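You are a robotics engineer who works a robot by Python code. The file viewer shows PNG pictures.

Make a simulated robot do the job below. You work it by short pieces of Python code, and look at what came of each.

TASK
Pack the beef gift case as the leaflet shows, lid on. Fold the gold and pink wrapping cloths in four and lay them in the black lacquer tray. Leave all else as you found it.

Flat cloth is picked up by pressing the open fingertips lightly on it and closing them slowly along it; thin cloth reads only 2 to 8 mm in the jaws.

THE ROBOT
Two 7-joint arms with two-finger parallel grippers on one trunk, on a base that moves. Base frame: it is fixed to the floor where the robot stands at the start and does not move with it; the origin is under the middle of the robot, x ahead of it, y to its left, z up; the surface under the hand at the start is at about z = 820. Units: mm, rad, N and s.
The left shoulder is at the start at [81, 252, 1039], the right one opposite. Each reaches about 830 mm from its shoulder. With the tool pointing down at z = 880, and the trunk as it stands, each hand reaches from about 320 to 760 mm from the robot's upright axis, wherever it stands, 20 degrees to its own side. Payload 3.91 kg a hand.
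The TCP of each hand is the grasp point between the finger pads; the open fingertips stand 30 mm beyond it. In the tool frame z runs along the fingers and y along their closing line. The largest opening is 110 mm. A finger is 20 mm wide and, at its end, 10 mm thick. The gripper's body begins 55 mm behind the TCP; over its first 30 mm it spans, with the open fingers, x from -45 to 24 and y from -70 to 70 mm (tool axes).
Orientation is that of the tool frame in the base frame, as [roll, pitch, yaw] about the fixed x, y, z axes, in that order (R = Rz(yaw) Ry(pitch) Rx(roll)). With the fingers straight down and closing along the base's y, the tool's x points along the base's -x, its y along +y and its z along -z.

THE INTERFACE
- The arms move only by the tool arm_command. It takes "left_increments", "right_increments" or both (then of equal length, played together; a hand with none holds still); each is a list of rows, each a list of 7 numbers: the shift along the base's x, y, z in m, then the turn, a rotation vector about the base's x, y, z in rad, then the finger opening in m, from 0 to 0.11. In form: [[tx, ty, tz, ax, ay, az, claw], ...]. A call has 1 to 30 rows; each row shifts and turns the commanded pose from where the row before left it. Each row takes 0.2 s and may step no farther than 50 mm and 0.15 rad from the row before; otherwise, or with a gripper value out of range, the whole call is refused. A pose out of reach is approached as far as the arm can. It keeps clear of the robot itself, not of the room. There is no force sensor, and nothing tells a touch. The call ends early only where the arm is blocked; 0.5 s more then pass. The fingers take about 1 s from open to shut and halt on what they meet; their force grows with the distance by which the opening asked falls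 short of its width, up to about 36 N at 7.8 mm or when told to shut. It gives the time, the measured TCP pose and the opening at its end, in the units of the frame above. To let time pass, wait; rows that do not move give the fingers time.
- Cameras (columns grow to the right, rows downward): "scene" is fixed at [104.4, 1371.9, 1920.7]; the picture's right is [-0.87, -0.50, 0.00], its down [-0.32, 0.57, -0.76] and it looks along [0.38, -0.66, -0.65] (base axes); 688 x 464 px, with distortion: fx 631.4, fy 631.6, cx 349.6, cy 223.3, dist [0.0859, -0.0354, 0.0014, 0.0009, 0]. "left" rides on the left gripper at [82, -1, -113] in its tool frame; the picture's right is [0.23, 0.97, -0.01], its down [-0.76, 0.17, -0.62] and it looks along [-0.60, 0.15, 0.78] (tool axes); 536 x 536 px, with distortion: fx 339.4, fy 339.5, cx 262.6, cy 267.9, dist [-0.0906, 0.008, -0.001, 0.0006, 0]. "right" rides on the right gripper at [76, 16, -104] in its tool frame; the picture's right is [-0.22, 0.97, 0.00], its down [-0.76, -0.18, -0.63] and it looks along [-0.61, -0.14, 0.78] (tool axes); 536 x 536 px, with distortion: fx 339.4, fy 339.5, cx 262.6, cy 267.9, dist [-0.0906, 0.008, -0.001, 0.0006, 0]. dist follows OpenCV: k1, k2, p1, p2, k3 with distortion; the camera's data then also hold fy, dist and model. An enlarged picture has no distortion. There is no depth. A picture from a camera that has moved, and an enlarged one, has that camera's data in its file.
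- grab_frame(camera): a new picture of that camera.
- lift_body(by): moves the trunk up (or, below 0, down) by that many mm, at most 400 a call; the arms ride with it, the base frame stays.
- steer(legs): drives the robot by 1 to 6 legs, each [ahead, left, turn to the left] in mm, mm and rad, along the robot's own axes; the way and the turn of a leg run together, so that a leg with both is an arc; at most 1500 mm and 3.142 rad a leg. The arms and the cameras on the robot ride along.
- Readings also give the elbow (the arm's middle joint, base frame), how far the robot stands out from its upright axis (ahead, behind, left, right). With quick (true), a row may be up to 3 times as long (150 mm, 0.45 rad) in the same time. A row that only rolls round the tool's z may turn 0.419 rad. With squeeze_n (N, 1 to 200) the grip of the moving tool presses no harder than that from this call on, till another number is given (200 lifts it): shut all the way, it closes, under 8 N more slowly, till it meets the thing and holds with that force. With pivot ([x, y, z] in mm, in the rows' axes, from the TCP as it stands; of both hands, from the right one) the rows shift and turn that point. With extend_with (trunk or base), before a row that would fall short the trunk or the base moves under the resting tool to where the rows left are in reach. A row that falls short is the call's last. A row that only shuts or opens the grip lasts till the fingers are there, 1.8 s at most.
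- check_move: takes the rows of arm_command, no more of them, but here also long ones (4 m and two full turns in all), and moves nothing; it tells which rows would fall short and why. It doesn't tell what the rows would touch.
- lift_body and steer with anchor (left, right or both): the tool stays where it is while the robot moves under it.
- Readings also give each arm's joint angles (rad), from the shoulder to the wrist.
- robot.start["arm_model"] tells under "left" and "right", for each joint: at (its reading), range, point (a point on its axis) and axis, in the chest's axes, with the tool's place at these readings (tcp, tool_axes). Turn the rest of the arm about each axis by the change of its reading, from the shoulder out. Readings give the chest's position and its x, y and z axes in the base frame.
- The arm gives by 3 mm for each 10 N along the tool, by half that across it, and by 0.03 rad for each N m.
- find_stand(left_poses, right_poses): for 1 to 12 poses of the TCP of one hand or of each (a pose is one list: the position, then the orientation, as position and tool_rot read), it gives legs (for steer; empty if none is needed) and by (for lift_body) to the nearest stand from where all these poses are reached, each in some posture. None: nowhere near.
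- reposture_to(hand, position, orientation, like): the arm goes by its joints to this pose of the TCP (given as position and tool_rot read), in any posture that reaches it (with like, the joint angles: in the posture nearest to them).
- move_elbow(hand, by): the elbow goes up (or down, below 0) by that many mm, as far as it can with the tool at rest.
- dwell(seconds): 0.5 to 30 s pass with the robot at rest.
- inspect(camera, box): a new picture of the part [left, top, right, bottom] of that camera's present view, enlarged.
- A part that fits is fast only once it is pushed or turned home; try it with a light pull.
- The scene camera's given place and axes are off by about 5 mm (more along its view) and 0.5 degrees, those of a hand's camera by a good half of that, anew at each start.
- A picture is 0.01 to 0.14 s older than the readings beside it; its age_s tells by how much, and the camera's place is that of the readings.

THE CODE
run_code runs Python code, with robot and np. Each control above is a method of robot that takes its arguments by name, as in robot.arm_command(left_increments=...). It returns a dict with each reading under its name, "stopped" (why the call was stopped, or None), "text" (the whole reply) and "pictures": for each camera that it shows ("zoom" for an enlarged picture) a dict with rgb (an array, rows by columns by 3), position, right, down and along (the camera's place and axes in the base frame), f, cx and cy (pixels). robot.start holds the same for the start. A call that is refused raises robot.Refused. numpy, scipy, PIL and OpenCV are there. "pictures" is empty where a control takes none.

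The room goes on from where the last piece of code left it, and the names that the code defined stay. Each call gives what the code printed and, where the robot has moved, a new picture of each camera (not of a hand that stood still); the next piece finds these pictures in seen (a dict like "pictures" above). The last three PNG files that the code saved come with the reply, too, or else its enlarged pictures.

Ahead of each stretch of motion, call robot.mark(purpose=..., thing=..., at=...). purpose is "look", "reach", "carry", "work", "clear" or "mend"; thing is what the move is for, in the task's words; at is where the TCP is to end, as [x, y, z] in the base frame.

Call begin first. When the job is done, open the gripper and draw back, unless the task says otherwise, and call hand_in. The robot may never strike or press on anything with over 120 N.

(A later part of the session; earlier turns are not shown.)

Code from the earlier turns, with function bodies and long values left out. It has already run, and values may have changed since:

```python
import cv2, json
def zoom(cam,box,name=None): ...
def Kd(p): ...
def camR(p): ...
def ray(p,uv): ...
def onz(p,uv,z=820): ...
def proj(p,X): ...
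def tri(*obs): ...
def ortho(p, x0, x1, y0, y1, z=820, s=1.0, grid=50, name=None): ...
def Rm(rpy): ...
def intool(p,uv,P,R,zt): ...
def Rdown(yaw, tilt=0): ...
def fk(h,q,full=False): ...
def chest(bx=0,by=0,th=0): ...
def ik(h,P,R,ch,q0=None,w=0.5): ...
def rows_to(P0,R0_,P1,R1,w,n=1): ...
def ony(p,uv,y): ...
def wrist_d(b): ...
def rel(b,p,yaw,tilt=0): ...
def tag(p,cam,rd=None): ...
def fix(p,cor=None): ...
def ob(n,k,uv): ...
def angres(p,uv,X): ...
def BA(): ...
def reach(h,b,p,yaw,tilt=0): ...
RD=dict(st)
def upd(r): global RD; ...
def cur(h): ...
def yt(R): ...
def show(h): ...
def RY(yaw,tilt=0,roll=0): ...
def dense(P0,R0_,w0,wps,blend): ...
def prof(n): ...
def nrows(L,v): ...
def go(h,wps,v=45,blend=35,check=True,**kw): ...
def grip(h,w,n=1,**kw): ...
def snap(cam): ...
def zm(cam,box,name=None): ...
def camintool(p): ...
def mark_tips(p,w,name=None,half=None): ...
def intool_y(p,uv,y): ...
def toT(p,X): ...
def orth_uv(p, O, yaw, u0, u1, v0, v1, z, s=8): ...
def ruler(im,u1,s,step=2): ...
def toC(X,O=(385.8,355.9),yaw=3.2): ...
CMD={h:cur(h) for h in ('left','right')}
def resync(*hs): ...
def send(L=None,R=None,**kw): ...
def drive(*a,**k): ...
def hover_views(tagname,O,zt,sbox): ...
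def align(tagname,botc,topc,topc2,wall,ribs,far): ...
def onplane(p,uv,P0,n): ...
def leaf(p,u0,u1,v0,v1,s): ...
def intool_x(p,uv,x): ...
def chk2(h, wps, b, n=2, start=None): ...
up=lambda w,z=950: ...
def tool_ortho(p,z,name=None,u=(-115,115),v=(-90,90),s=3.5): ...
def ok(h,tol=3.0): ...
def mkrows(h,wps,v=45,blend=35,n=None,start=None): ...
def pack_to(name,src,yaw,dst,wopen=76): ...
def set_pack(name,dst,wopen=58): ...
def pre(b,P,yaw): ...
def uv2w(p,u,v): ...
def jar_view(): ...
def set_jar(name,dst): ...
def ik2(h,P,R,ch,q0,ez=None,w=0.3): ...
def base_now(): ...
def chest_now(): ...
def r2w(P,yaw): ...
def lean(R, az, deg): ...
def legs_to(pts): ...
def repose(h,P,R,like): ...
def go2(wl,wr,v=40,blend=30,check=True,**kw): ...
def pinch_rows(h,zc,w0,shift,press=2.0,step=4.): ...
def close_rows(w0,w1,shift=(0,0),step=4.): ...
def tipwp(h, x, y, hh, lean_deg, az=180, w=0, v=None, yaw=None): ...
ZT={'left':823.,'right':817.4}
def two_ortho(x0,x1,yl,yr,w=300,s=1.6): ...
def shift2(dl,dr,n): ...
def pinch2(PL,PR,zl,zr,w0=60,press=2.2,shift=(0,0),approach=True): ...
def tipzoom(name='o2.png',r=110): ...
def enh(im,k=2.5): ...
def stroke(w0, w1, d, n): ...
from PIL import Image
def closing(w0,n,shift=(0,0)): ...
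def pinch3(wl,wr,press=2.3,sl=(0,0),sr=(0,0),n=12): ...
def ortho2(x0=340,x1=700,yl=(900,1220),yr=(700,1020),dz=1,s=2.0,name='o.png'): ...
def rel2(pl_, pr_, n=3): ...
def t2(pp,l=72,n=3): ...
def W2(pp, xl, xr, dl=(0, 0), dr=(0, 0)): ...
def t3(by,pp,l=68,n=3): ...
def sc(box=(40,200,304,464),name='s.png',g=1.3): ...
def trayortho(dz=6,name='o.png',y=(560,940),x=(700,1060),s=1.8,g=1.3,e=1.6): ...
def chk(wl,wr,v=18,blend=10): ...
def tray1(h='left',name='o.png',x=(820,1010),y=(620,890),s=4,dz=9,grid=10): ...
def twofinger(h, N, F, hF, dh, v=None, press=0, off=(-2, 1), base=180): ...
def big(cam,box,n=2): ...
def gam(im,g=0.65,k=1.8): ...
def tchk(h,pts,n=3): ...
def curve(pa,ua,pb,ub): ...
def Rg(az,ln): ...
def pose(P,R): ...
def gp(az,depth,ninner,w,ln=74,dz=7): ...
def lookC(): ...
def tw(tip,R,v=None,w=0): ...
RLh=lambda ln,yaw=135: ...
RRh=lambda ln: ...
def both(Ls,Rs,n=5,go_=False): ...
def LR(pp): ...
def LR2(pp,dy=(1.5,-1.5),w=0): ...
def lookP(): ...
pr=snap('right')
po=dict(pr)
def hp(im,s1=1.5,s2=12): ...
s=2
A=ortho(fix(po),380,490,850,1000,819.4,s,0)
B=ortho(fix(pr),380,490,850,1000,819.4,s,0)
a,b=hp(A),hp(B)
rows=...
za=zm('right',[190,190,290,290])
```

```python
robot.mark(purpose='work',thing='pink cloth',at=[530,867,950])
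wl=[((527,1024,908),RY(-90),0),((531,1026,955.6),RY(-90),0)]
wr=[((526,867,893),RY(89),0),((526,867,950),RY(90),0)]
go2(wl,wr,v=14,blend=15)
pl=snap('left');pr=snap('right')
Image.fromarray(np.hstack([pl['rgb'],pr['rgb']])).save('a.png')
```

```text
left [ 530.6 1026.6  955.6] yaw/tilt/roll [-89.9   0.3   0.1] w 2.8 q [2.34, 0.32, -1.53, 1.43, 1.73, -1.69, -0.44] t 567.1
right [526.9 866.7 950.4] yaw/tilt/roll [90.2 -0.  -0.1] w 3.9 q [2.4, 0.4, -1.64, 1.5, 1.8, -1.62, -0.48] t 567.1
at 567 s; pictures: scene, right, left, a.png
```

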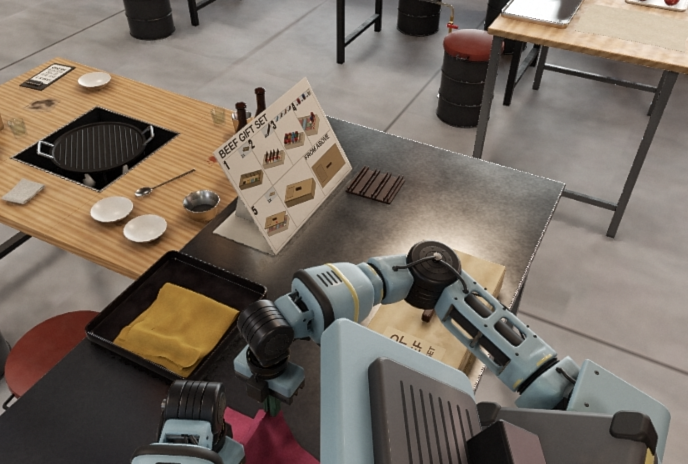

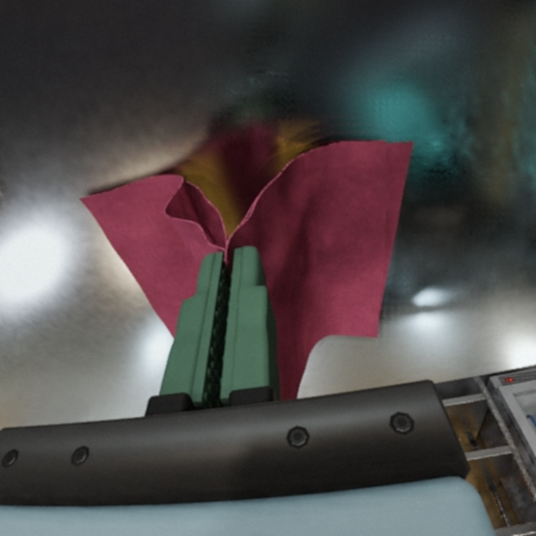

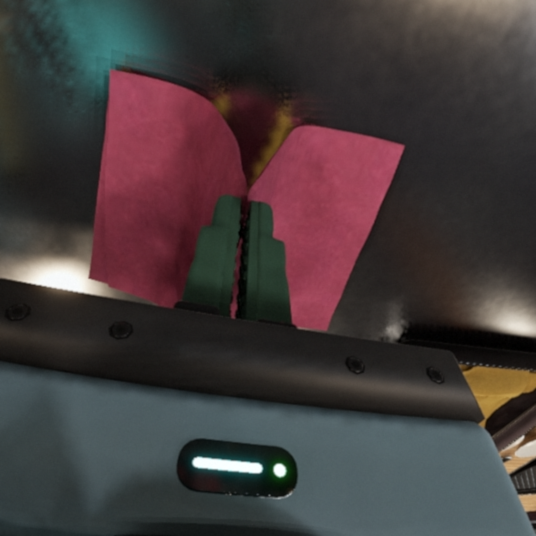

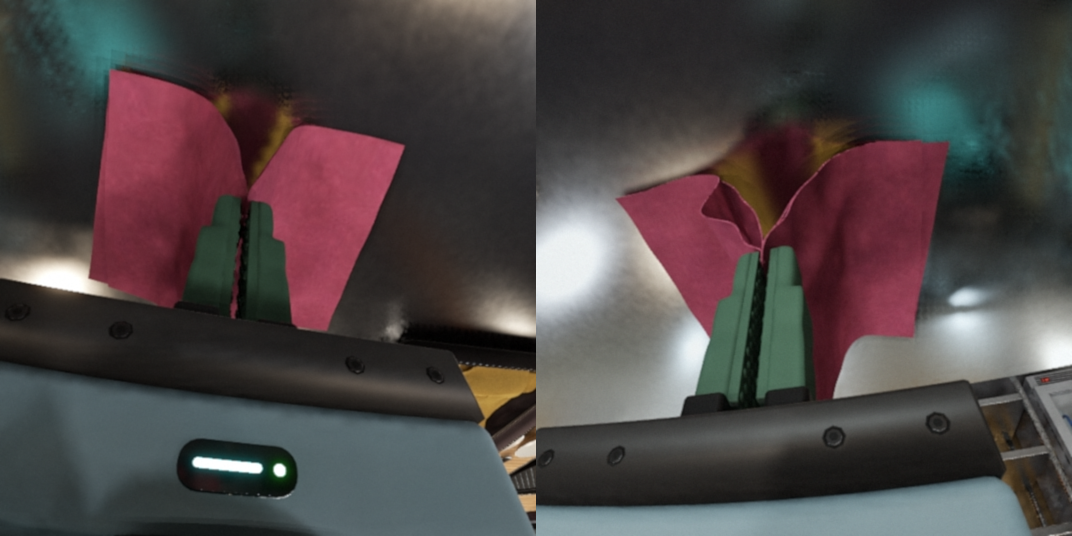

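```python
robot.mark(purpose='work',thing='pink cloth',at=[535,867,1085])
def LR0(pp,yl=1026,yr=867,dx=(2.5,-2.5)):
    return ([tw((x+dx[0],yl,ZT['left']+h),lean(RY(-90),0,a),v) for x,h,a,v in pp],[tw((x+dx[1],yr,ZT['right']+h),lean(RY(90),0,a),v) for x,h,a,v in pp])
wl,wr=LR0([(530,170,8,16),(535,205,18,14),(548,240,30,14)])
print(chk(wl,wr,16,20))
go2(wl,wr,v=16,blend=20)
pl=snap('left');pr=snap('right')
Image.fromarray(np.hstack([pl['rgb'],pr['rgb']])).save('a.png')
```

```text
every row is in reach
left [ 535.3 1025.8 1088.6] yaw/tilt/roll [-90.2   0.2  29.9] w 2.8 q [2.6, 0.39, -1.5, 1.65, 1.5, -1.62, -0.31] t 570.8
right [ 531.8  866.7 1083.8] yaw/tilt/roll [ 89.9   0.1 -29.8] w 3.9 q [2.67, 0.47, -1.59, 1.71, 1.56, -1.55, -0.32] t 570.8
at 571 s; pictures: scene, right, left, a.png
```

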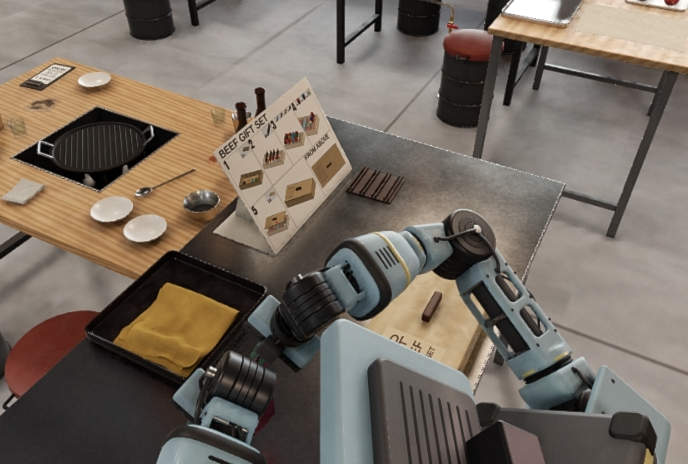

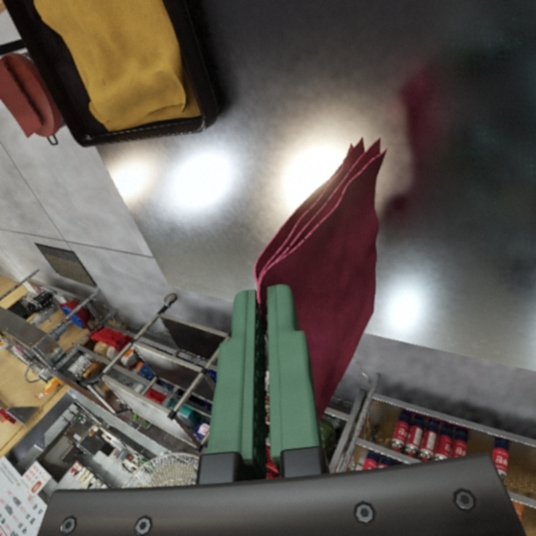

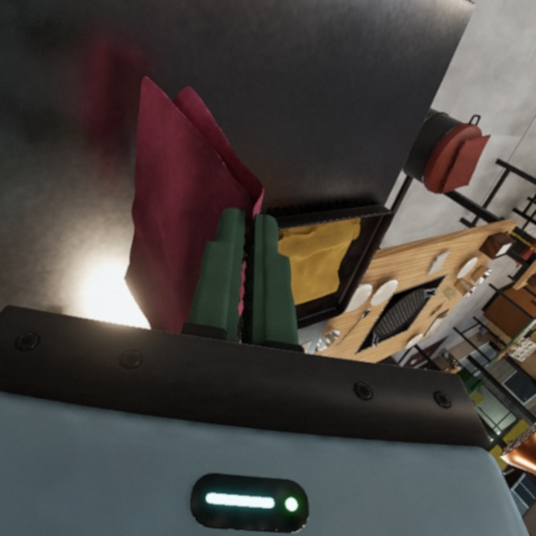

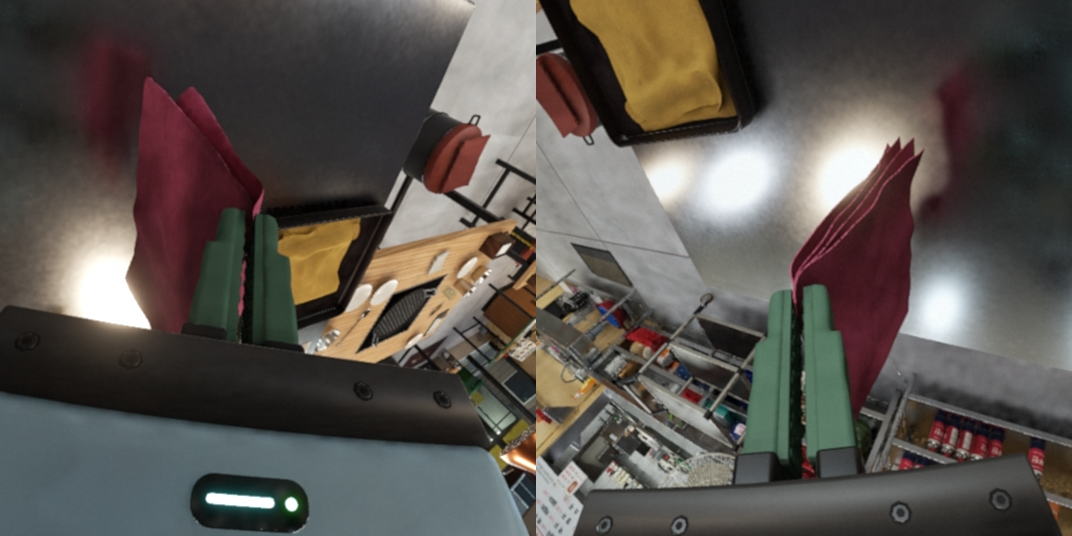

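```python
X,e=tri((fix(pr),(386,150)),(fix(pl),(126,277)));print('foot corner',X,e)
bx,by,bt=RD['robot x, y, heading'];print(bx,by,bt)
for BY in (1435,1450):
  for a0 in (45,50,55):
    pp=[(635,235,a0,30),(632,190,a0,15),(665,178,a0-2,12),(820,26,36,14)]
    wl,wr=LR0([(bx+BY-y,h,a,v) for y,h,a,v in pp])
    wl=[w[:3]+(40,) for w in wl];wr=[w[:3]+(40,) for w in wr]
    print(BY,a0,chk(wl,wr,40,10))
def simwalk(pts):
    x,y,t=RD['robot x, y, heading'];out=[]
    for a,l,th in legs_to(pts):
        for k in range(100):
            tm=t+th/200;x+=(a*np.cos(tm)-l*np.sin(tm))/100;y+=(a*np.sin(tm)+l*np.cos(tm))/100;t+=th/100;out.append((x,y,t))
    o=np.array(out);dl=np.hypot(np.maximum(0,np.maximum(265-o[:,0],o[:,0]-305)),np.maximum(0,np.maximum(1107-o[:,1],o[:,1]-1147)))
    dt=np.hypot(np.maximum(0,228-o[:,0]),np.maximum(0,o[:,1]-1190))
    print('leg',dl[15:].min().round(),'top',dt[15:].min().round());print(np.round(np.c_[o[::25,:2],dl[::25],o[::25,0]+575*np.cos(o[::25,2]),o[::25,1]+575*np.sin(o[::25,2])]))
simwalk([(-120,1100,-5),(400,1530,-80),(886,1445,-90)])
print(robot.dwell.__doc__ if 0 else '', {k:v for k,v in RD.items() if 'stands' in k or 'chest' in k})
```

```text
foot corner [530.7 856.5 896.9] [0.1, 0.1]
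-26.6 958.8 0.001
1435 45 every row is in reach
1435 50 every row is in reach
1435 55 every row is in reach
1450 45 every row is in reach
1450 50 every row is in reach
1450 55 every row is in reach
leg 323.0 top 255.0
[[ -28.  960.  327.  547.  960.]
 [ -52.  995.  336.  523.  982.]
 [ -76. 1030.  349.  499. 1004.]
 [ -99. 1065.  366.  475. 1027.]
 [-118. 1107.  383.  454. 1049.]
 [ -48. 1273.  337.  476. 1035.]
 [  73. 1408.  324.  491. 1014.]
 [ 230. 1497.  351.  500.  989.]
 [ 405. 1530.  395.  504.  963.]
 [ 528. 1516.  431.  602.  946.]
 [ 650. 1497.  491.  699.  924.]
 [ 771. 1473.  569.  795.  899.]]
 {'stands out': [590.0, 320.0, 410.0, 440.0], 'chest position': [36.2, 960.4, 1051.5], 'chest axes': [[0.8336, -0.0004, -0.5524], [0.0005, 1.0, 0.0], [0.5524, -0.0002, 0.8336]]}
at 572 s; pictures: scene
```

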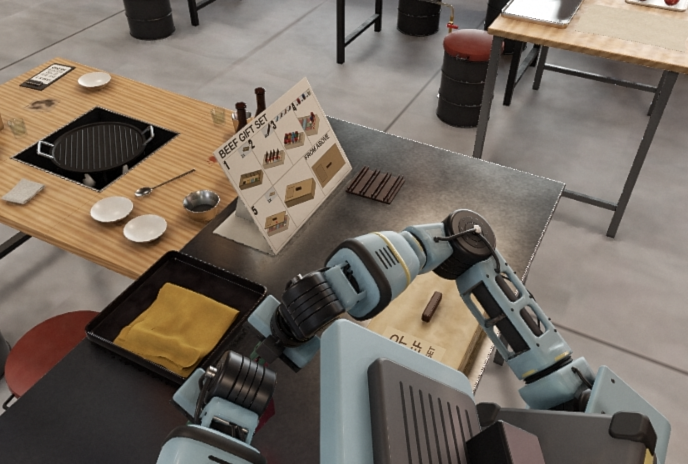

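```python
pts=[(-170,1060,0),(490,1522,-88),(886,1455,-90)]
simwalk(pts)
robot.mark(purpose='carry',thing='pink cloth',at=[870,893,1086])
r=upd(robot.steer(legs=legs_to(pts)));resync();print(r['stopped'],RD['robot x, y, heading']);show('left');show('right')
pl=snap('left');pr=snap('right')
Image.fromarray(np.hstack([pl['rgb'],pr['rgb']])).save('a.png')
```

```text
leg 341.0 top 265.0
[[ -28.  960.  328.  547.  960.]
 [ -64.  985.  351.  511.  986.]
 [-100. 1010.  377.  475. 1011.]
 [-136. 1036.  407.  439. 1036.]
 [-168. 1069.  435.  407. 1060.]
 [ -82. 1273.  369.  448. 1049.]
 [  74. 1429.  341.  481. 1024.]
 [ 278. 1516.  369.  503.  987.]
 [ 494. 1521.  419.  514.  947.]
 [ 593. 1506.  460.  608.  931.]
 [ 692. 1490.  517.  702.  915.]
 [ 791. 1472.  585.  796.  897.]]
None [880.7, 1466.4, -1.557]
left [ 953.5  903.8 1089.2] yaw/tilt/roll [-179.3    0.3   30. ] w 2.8 q [2.6, 0.39, -1.5, 1.65, 1.5, -1.62, -0.31] t 585.2
right [ 793.9  905.4 1083.9] yaw/tilt/roll [  0.8  -0.  -29.8] w 3.9 q [2.67, 0.47, -1.59, 1.71, 1.56, -1.55, -0.32] t 585.2
at 586 s; pictures: scene, right, left, a.png
```

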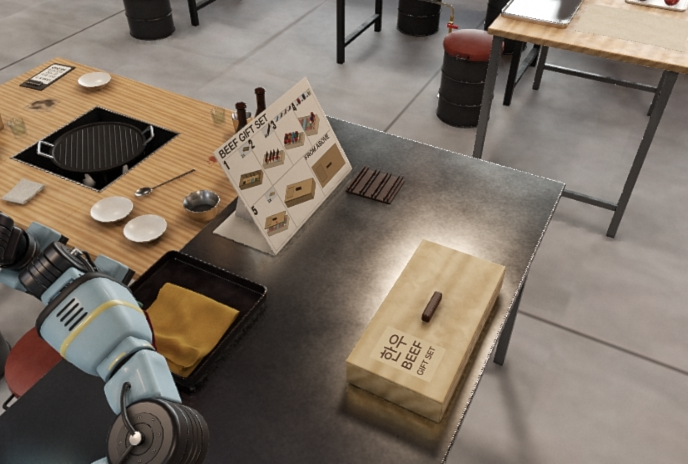

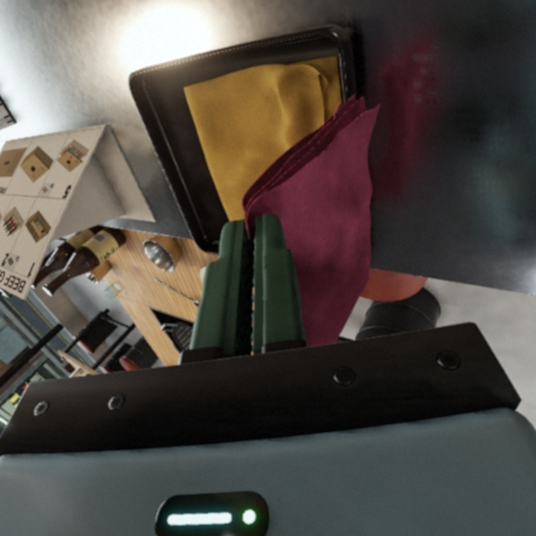

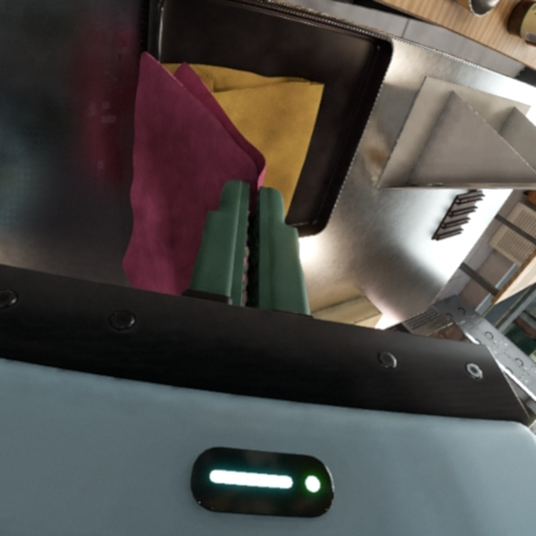

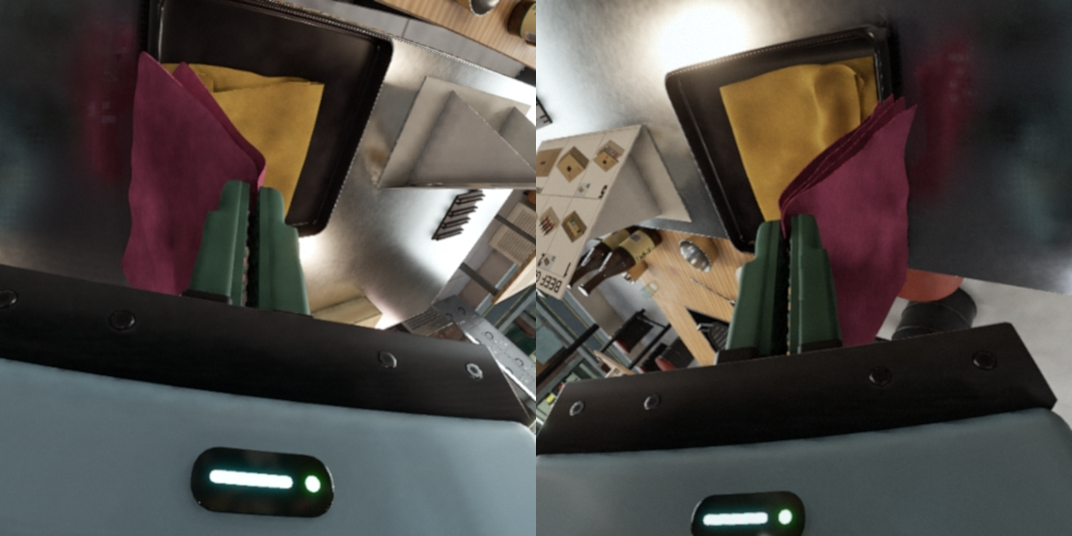

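```python
for h,p in (('left',pl),('right',pr)):
    print(h,'tip px',proj(fix(p),p['P']+p['R']@np.array([0,0,30]))[0].round(),'cam in tool',(p['R'].T@(np.array(p['position'])-p['P'])).round(1),(p['R'].T@np.array(p['along'])).round(3),p['f'],p['cx'],p['cy'],p.get('age_s'))
A=ortho(fix(pl),720,1050,560,900,ZT['left']+10,1.8,50);B=ortho(fix(pr),720,1050,560,900,ZT['right']+10,1.8,50)
Image.fromarray(np.hstack([A,B])).save('b.png')
print(tri((fix(pr),(380,103)),(fix(pl),(122,265))))
```

```text
left tip px [250. 204.] cam in tool [  73.6  -10.2 -105.8] [-0.6  0.1  0.8] 339.4 262.6 267.9 0.016
right tip px [256. 237.] cam in tool [  87.3   21.  -106.7] [-0.6 -0.1  0.8] 339.4 262.6 267.9 0.038
(array([783.6, 907.5, 896.7]), [0.3, 0.3])
at 586 s; pictures: b.png
```

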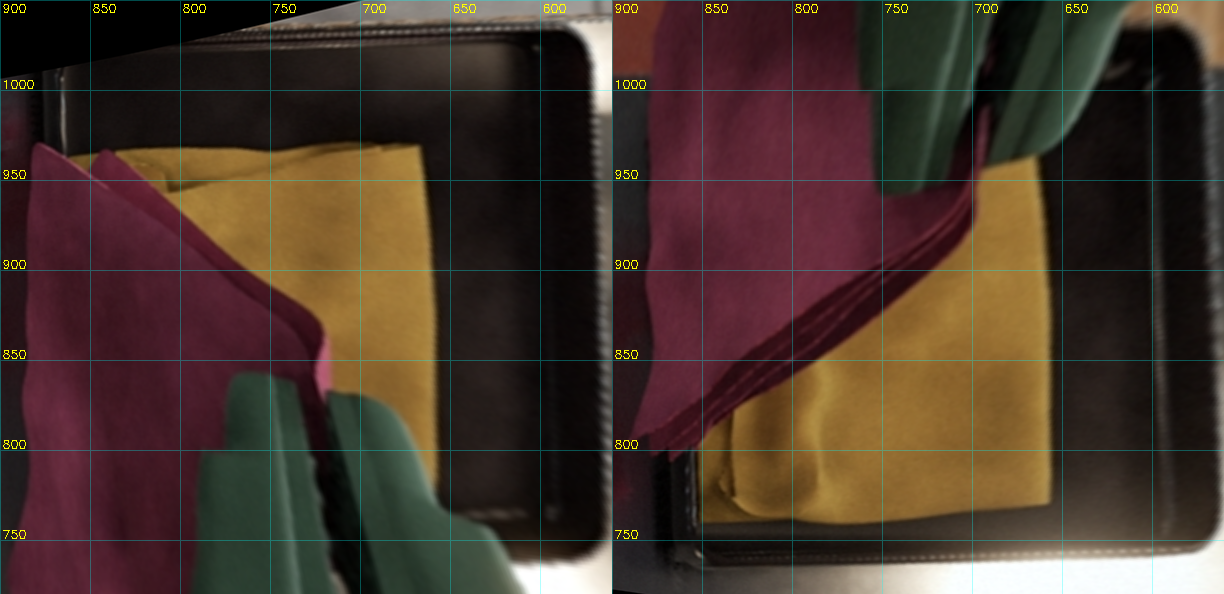

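```python
print(tri((fix(pr),(371,293)),(fix(pl),(140,52))))
for h in ('left','right'):
    P,R=cur(h);print(h,'tip',(P+30*R[:,2]).round(1))
z1=zm('right',[300,70,420,190]);z2=zm('left',[110,30,230,150])
Image.fromarray(np.hstack([gam(z1['rgb']),gam(z2['rgb'])])).save('o.png')
xl,xr=953.5,794
for y0 in (640,630):
  for a0 in (45,50,55,60):
    wl,wr=LR2([(y0,225,a0,40),(y0,180,a0,40),(y0+30,170,a0,40),(820,26,38,40)],dy=(-1,1))
    print(y0,a0,chk(wl,wr,40,10)[:150])
```

```text
(array([980.1, 898.3, 899.1]), [0.6, 0.6])
left tip [ 953.6  888.8 1063.2]
right tip [ 794.1  890.5 1057.9]
640 45 every row is in reach
640 50 every row is in reach
640 55 every row is in reach
640 60 every row is in reach
630 45 left hand would fall short: row 8 (row 8: the arm would meet the robot's body; short by 12.0 mm and 0.0 rad; another posture of the arm reaches the la
630 50 every row is in reach
630 55 every row is in reach
630 60 every row is in reach
at 586 s; pictures: scene, o.png
```

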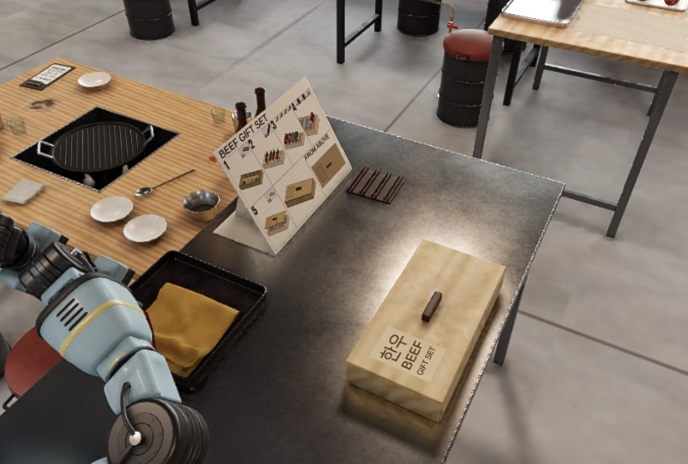

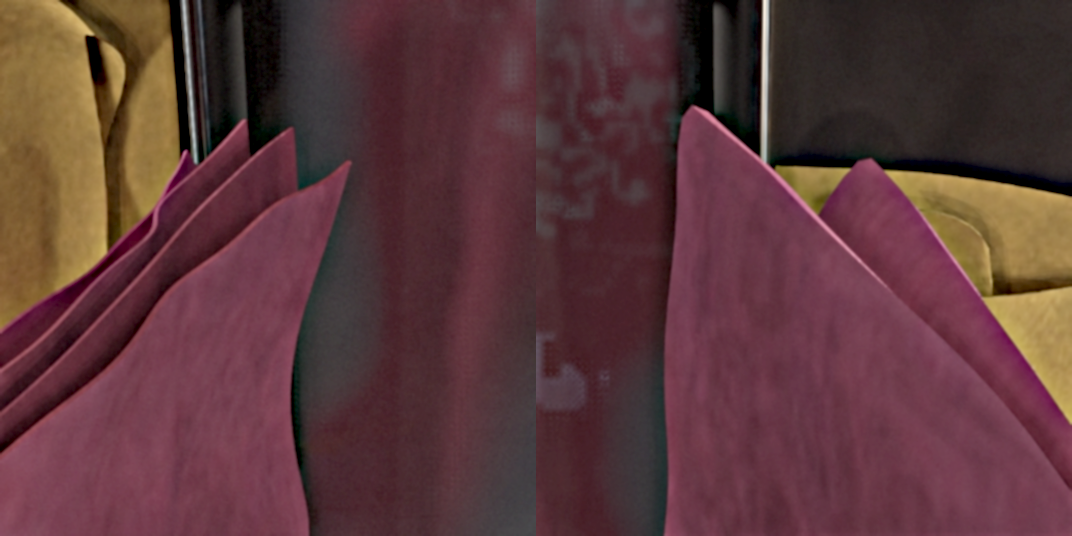

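```python
xl,xr=944.5,785
robot.mark(purpose='carry',thing='pink cloth',at=[865,665,1040])
wl,wr=LR2([(760,232,42,26),(665,218,50,18),(641,200,51,8)],dy=(-1,1))
go2(wl,wr,v=24,blend=30)
pl=snap('left');pr=snap('right')
Image.fromarray(np.hstack([pl['rgb'],pr['rgb']])).save('a.png')
zs=zm('scene',[60,200,300,400]);Image.fromarray(zs['rgb']).save('o.png')
```

```text
left [ 944.3  662.8 1041.5] yaw/tilt/roll [-179.4    0.9   51.2] w 2.8 q [2.37, 0.03, -1.58, 0.73, 1.1, -1.05, -0.73] t 589.5
right [ 785.2  664.4 1036.3] yaw/tilt/roll [  0.7  -0.9 -51. ] w 3.6 q [2.41, 0.18, -1.69, 0.91, 1.16, -1.03, -0.7] t 589.5
at 591 s; pictures: scene, right, left, a.png, o.png
```

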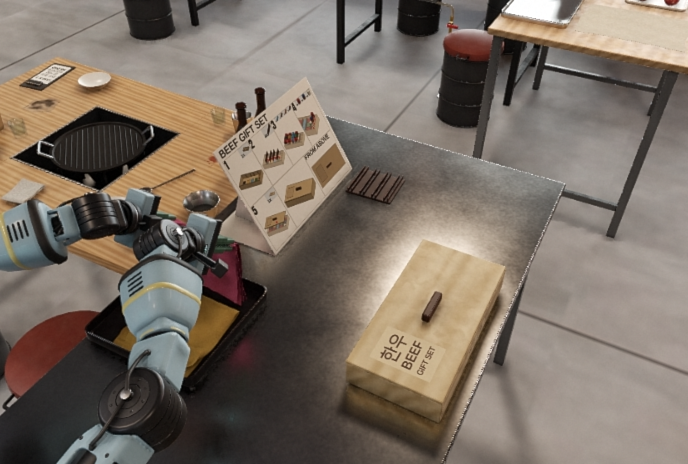

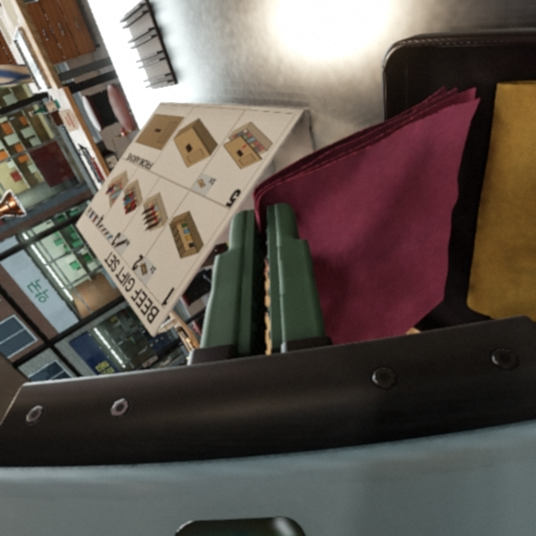

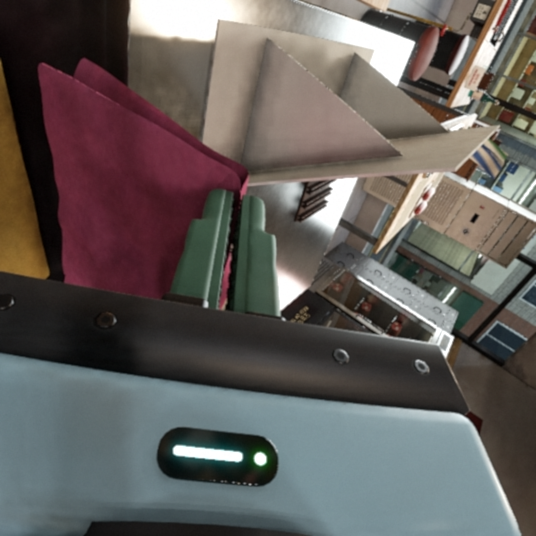

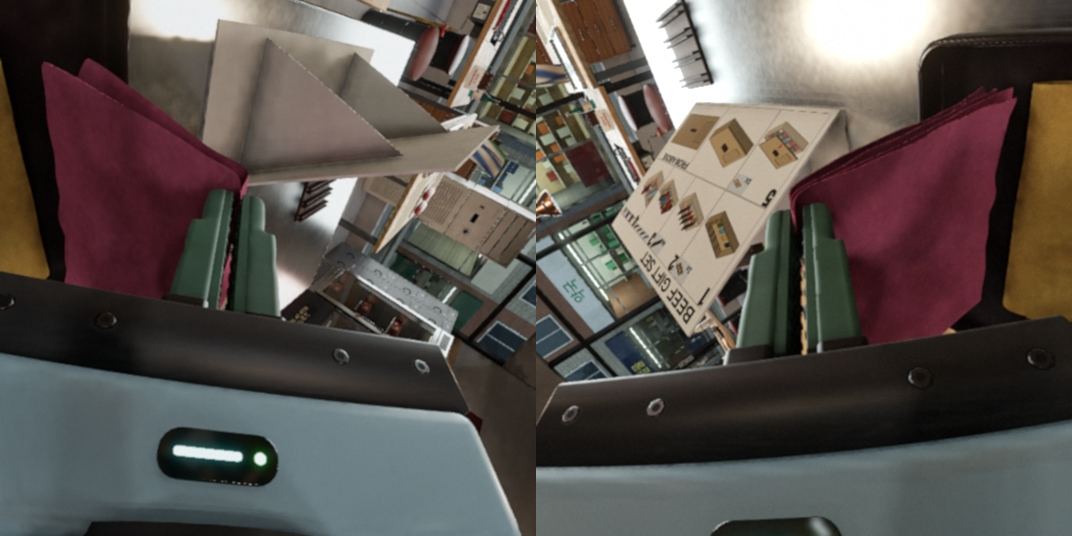

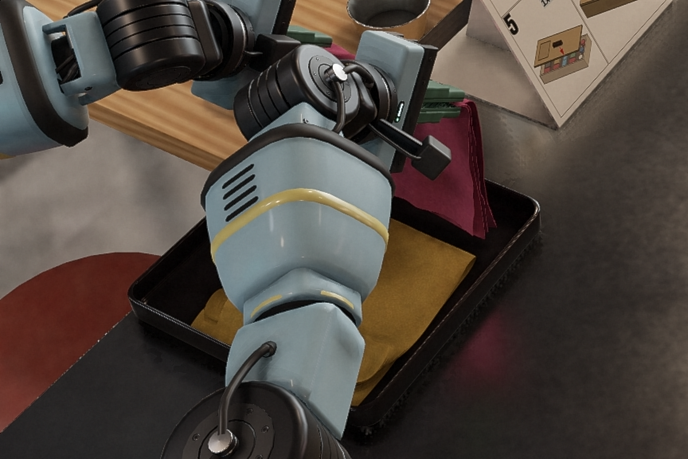

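```python
zs=zm('scene',[205,255,265,315]);zr=zm('right',[420,65,500,145])
Image.fromarray(np.hstack([gam(zs['rgb'])[:464],np.array(Image.fromarray(gam(zr['rgb'])).resize((464,464)))])).save('o.png');print(zs['rgb'].shape,zr['rgb'].shape)
```

```text
Traceback (most recent call last):
  File "code246", line 2, in <module>
    Image.fromarray(np.hstack([gam(zs['rgb'])[:464],np.array(Image.fromarray(gam(zr['rgb'])).resize((464,464)))])).save('o.png');print(zs['rgb'].shape,zr['rgb'].shape)
                    ~~~~~~~~~^^^^^^^^^^^^^^^^^^^^^^^^^^^^^^^^^^^^^^^^^^^^^^^^^^^^^^^^^^^^^^^^^^^^^^^^^^^^^^^^^^^^
ValueError: all the input array dimensions except for the concatenation axis must match exactly, but along dimension 0, the array at index 0 has size 459 and the array at index 1 has size 464
at 591 s; pictures: 1211_zoom.png, 1212_zoom.png
```

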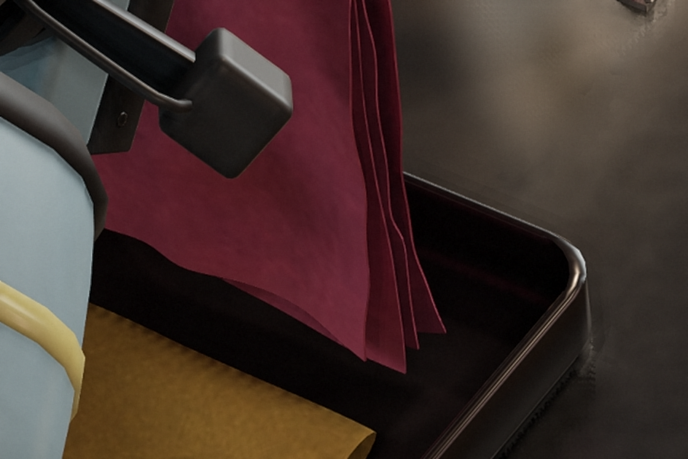

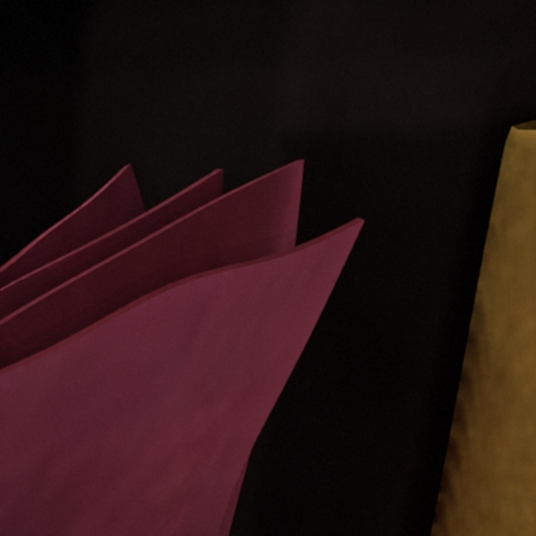

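```python
for a,b in [((365,360),(363,221)),((405,373),(302,160)),((417,349),(221,170)),((445,333),(129,165)),((375,432),(513,128))]:
    X,e=tri((fix(zs),a),(fix(zr),b));print(X.round(1),e)
```

```text
[769.8 660.1 866.9] [0.0, 0.0]
[770.1 644.1 845.8] [0.2, 0.2]
[769.8 637.9 850.4] [0.2, 0.2]
[771.5 623.4 842.6] [0.5, 0.5]
[769.7 660.3 835.8] [0.1, 0.1]
at 591 s; pictures: none, as the robot has not moved
```

```python
robot.mark(purpose='carry',thing='pink cloth',at=[865,838,874])
wl,wr=LR2([(648,181,51,8),(678,166,50,12),(740,118,46,14),(795,62,41,13),(819,33,38,8)],dy=(-1,1))
print(len(mkrows('left',wl,14,14)))
go2(wl,wr,v=14,blend=14)
pl=snap('left');pr=snap('right')
A=ortho(fix(pl),720,1050,560,900,ZT['left']+16,1.8,50);B=ortho(fix(pr),720,1050,560,900,ZT['right']+16,1.8,50)
Image.fromarray(np.hstack([A,B])).save('b.png')
zs=zm('scene',[70,230,290,400]);Image.fromarray(zs['rgb']).save('o.png')
```

```text
22
left [944.  835.7 879.7] yaw/tilt/roll [-179.2    0.4   38. ] w 2.8 q [2.26, 0.36, -1.74, 1.67, 1.0, -1.28, -0.13] t 595.8
right [785.1 837.8 874.8] yaw/tilt/roll [  0.6  -0.5 -38.1] w 3.6 q [2.32, 0.48, -1.83, 1.76, 1.0, -1.22, -0.12] t 595.8
at 596 s; pictures: scene, right, left, b.png, o.png
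```

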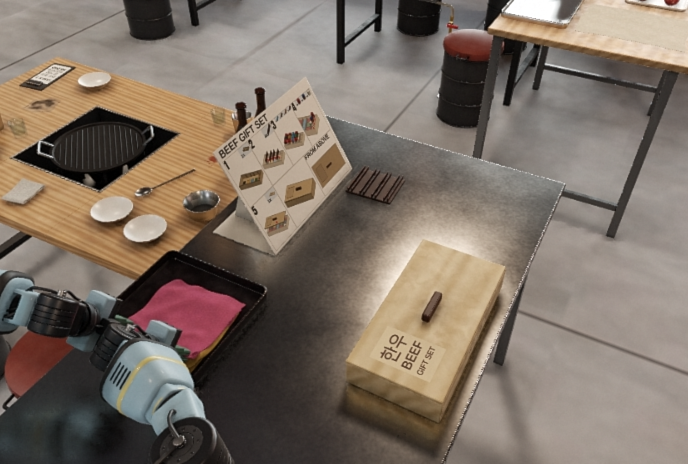

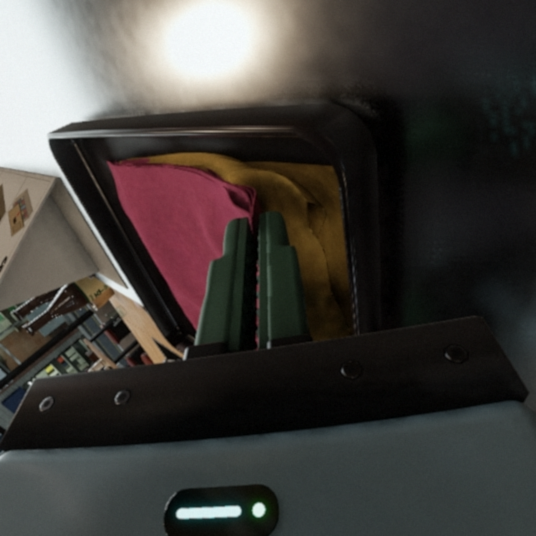

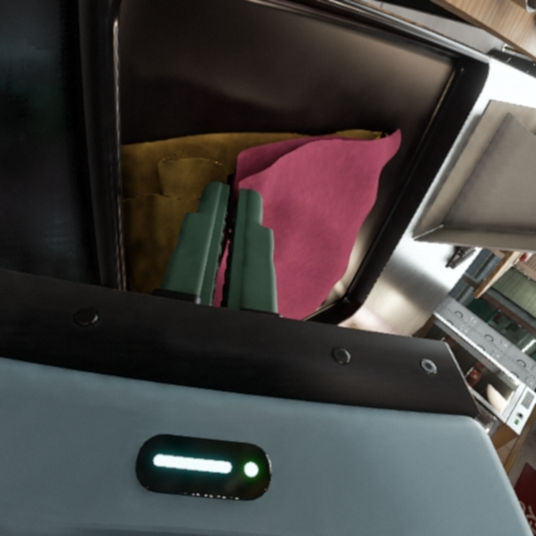

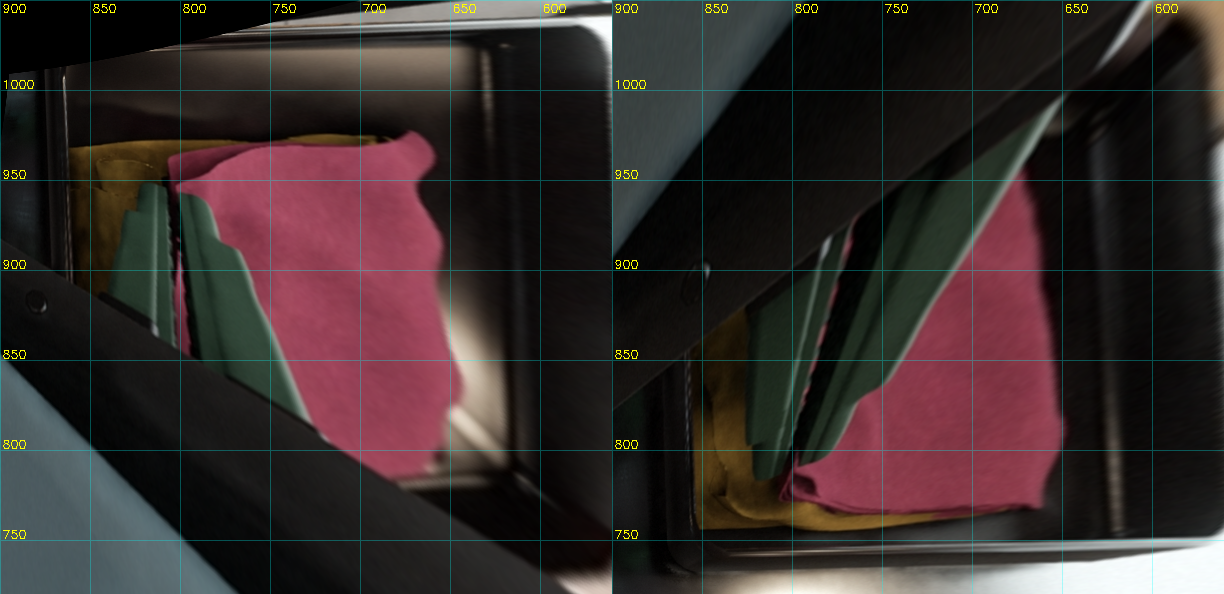

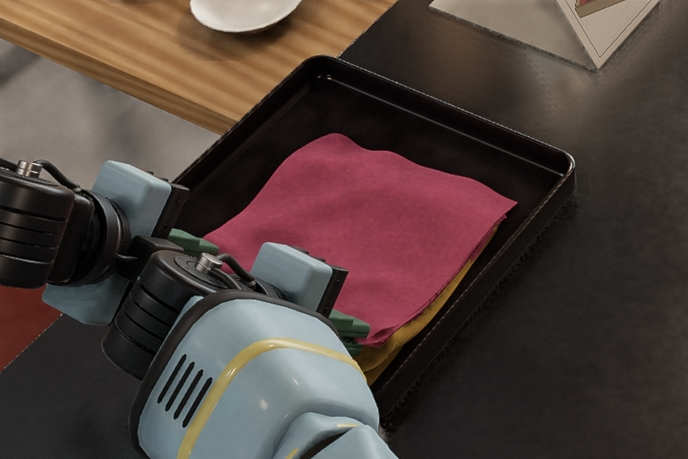

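```python
zs=zm('scene',[155,265,255,335]);Image.fromarray(gam(zs['rgb'])).save('o.png')
zr=zm('right',[90,120,270,300]);zl=zm('left',[230,100,420,290]);Image.fromarray(np.hstack([gam(zl['rgb']),gam(zr['rgb'])])).save('a.png')
ps=snap('scene');Image.fromarray(ortho(fix(ps),720,1050,560,900,818+16,2.2,50)).save('b.png')
```

```text
at 596 s; pictures: o.png, a.png, b.png
```

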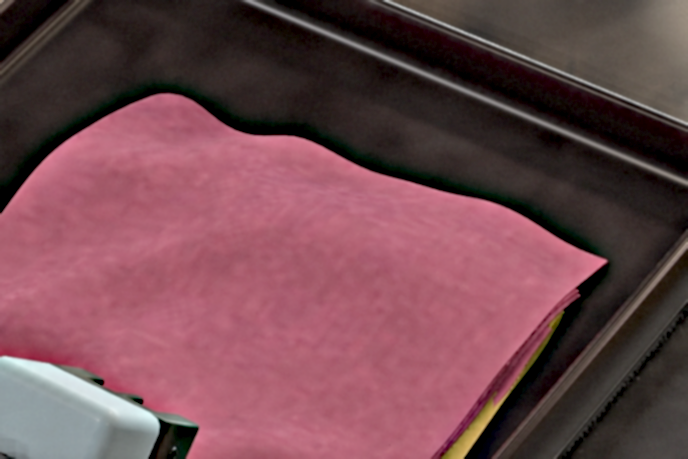

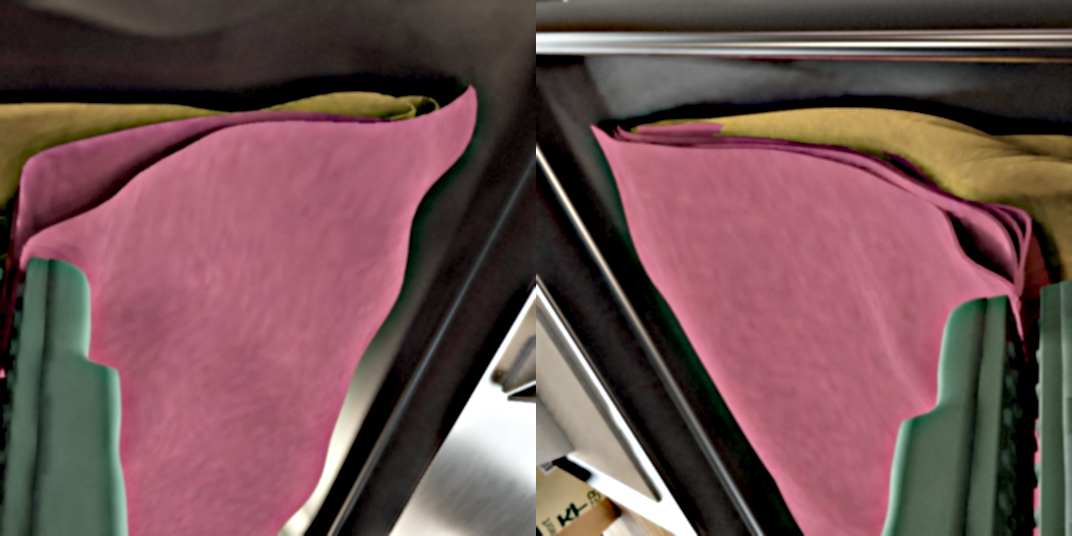

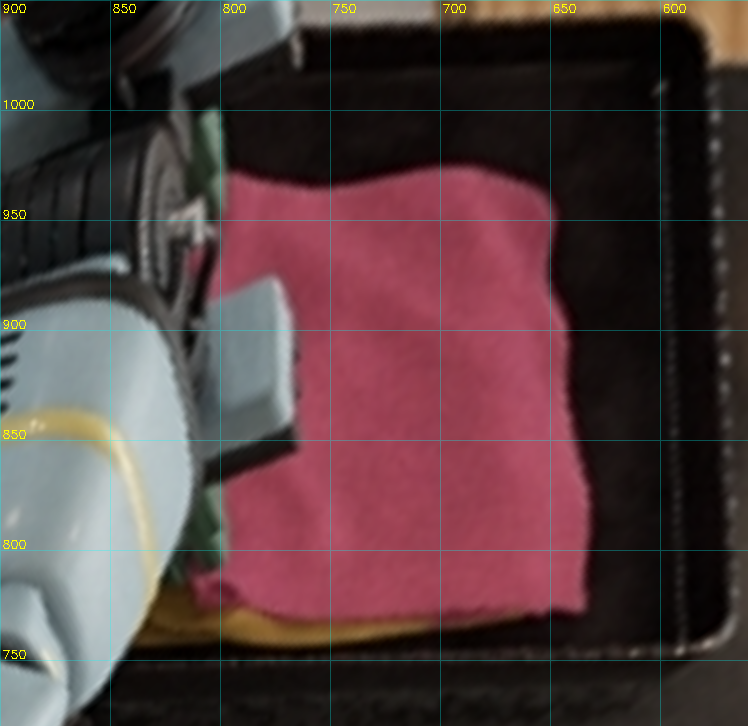

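```python
zr=zm('right',[100,135,180,195]);zs=zm('scene',[205,295,250,335])
Image.fromarray(gam(zr['rgb'])).save('a.png');Image.fromarray(gam(zs['rgb'])).save('o.png')
zl=zm('left',[330,105,420,175]);Image.fromarray(gam(zl['rgb'])).save('b.png')
```

```text
at 596 s; pictures: a.png, o.png, b.png
```

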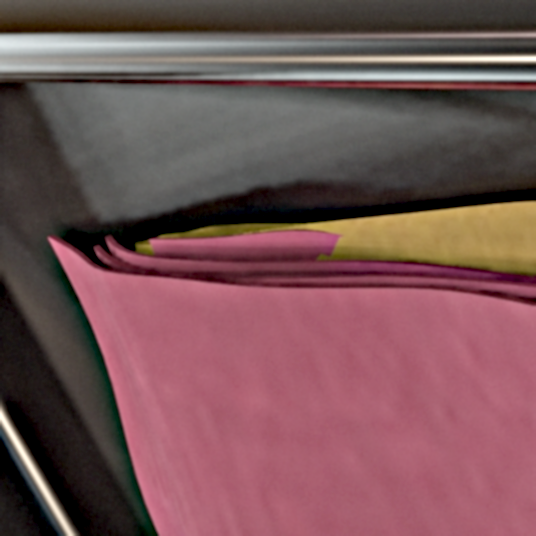

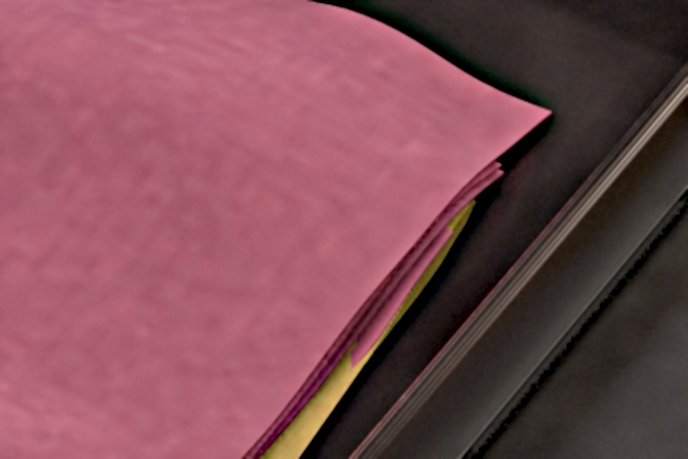

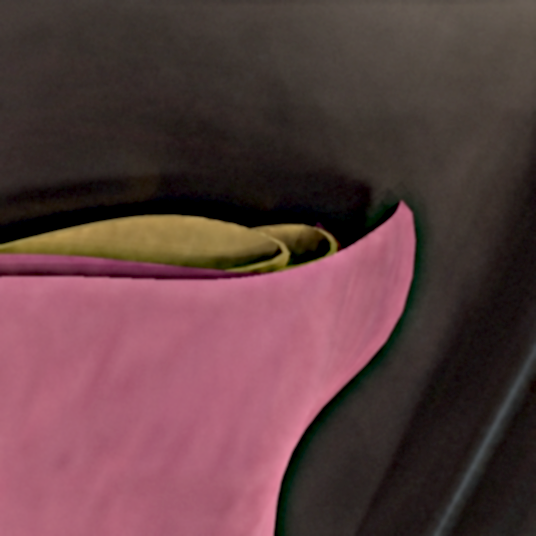

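```python
for n,a,b in [('piece near end',(356,365),(340,236)),('piece far end',(452,230),(150,240)),('L2',(502,173),(108,238)),('L3',(499,163),(97,247)),('top',(552,112),(49,237))]:
    X,e=tri((fix(zs),a),(fix(zr),b));print(n,X.round(1),e)
zr2=zm('right',[140,140,260,230]);Image.fromarray(gam(zr2['rgb'])).save('a.png')
zs2=zm('scene',[180,310,240,365]);Image.fromarray(gam(zs2['rgb'])).save('o.png')
```

```text
piece near end [772.1 697.  818.7] [1.0, 1.0]
piece far end [773.6 663.2 823.4] [1.4, 1.4]
L2 [776.8 643.3 819. ] [1.5, 1.5]
L3 [777.6 642.7 820.7] [1.7, 1.7]
top [778.7 624.2 817.7] [1.5, 1.5]
at 596 s; pictures: a.png, o.png
```

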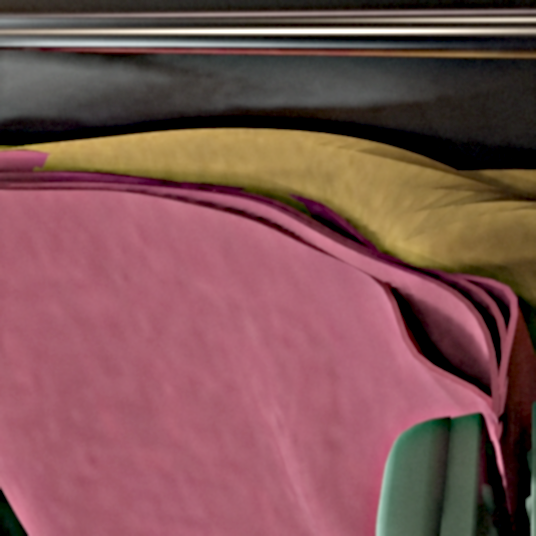

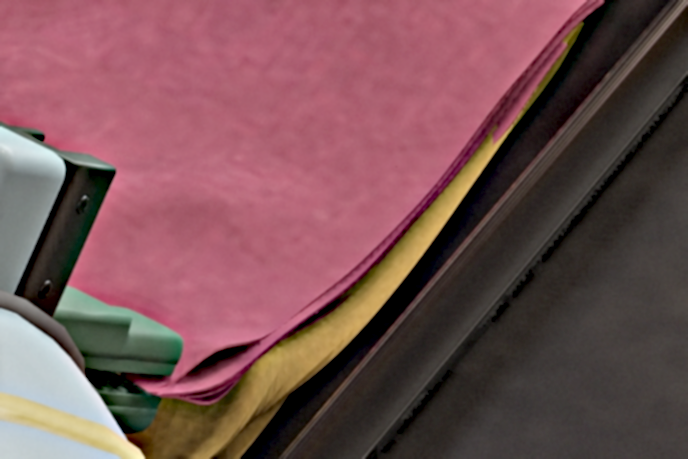

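```python
zr2=zm('right',[115,150,165,180]);Image.fromarray(enh(zr2['rgb']) if 0 else np.clip((zr2['rgb']/255.)**.6*300,0,255).astype('u1')).save('a.png')
zs2=zm('scene',[218,308,242,332]);Image.fromarray(np.clip((zs2['rgb']/255.)**.6*300,0,255).astype('u1')).save('o.png')
```

```text
at 596 s; pictures: a.png, o.png
```

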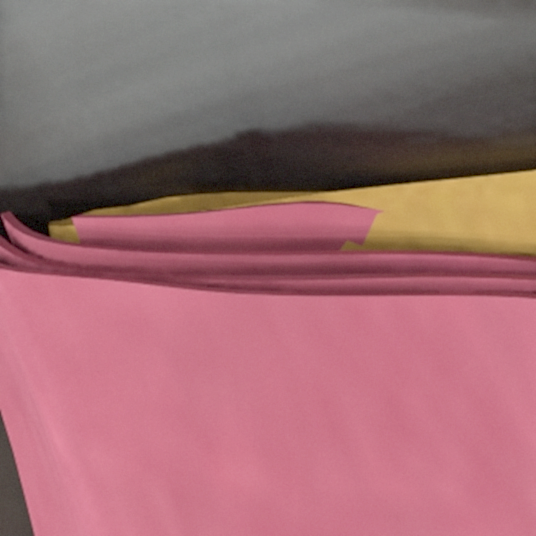

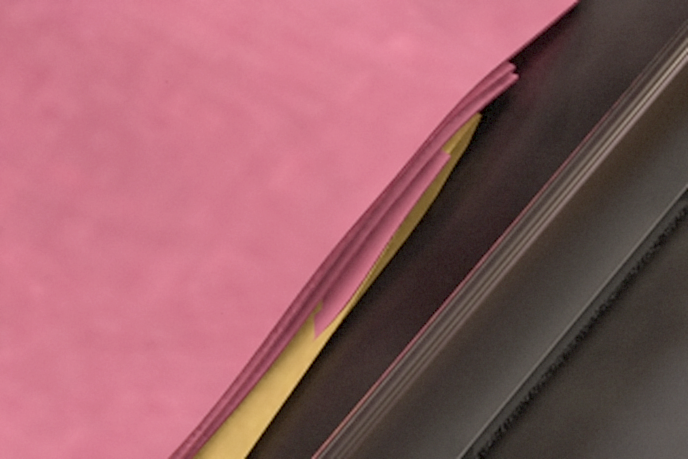

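```python
robot.mark(purpose='clear',thing='pink cloth',at=[865,900,1010])
def LRw(pp,dy=(-1,1)):
    return ([tw((xl+sx,y+dy[0],ZT['left']+h),lean(RY(181),270,a),v,w) for y,h,a,v,w,sx in pp],[tw((xr-sx,y+dy[1],ZT['right']+h),lean(RY(1),270,a),v,w) for y,h,a,v,w,sx in pp])
wl,wr=LRw([(823,32,38,2,14,0),(833,34,35,4,17,0),(839,42,31,5,18,0),(843,70,28,12,20,0),(880,175,25,28,24,15)])
print(len(mkrows('left',wl,14,5)))
go2(wl,wr,v=14,blend=5)
pl=snap('left');pr=snap('right')
A=ortho(fix(pl),720,1050,560,900,ZT['left']+18,1.8,50);B=ortho(fix(pr),720,1050,560,900,ZT['right']+18,1.8,50)
Image.fromarray(np.hstack([A,B])).save('b.png')
zs=zm('scene',[70,230,290,400]);Image.fromarray(zs['rgb']).save('o.png')
```

```text
19
left [ 959.7  891.5 1024.9] yaw/tilt/roll [-178.9    0.3   25.2] w 23.8 q [2.5, 0.4, -1.55, 1.66, 1.48, -1.56, -0.31] t 600.3
right [ 769.5  893.6 1019.7] yaw/tilt/roll [  1.   -0.2 -25.1] w 23.5 q [2.57, 0.53, -1.65, 1.75, 1.53, -1.48, -0.35] t 600.3
at 600 s; pictures: scene, right, left, b.png, o.png
```

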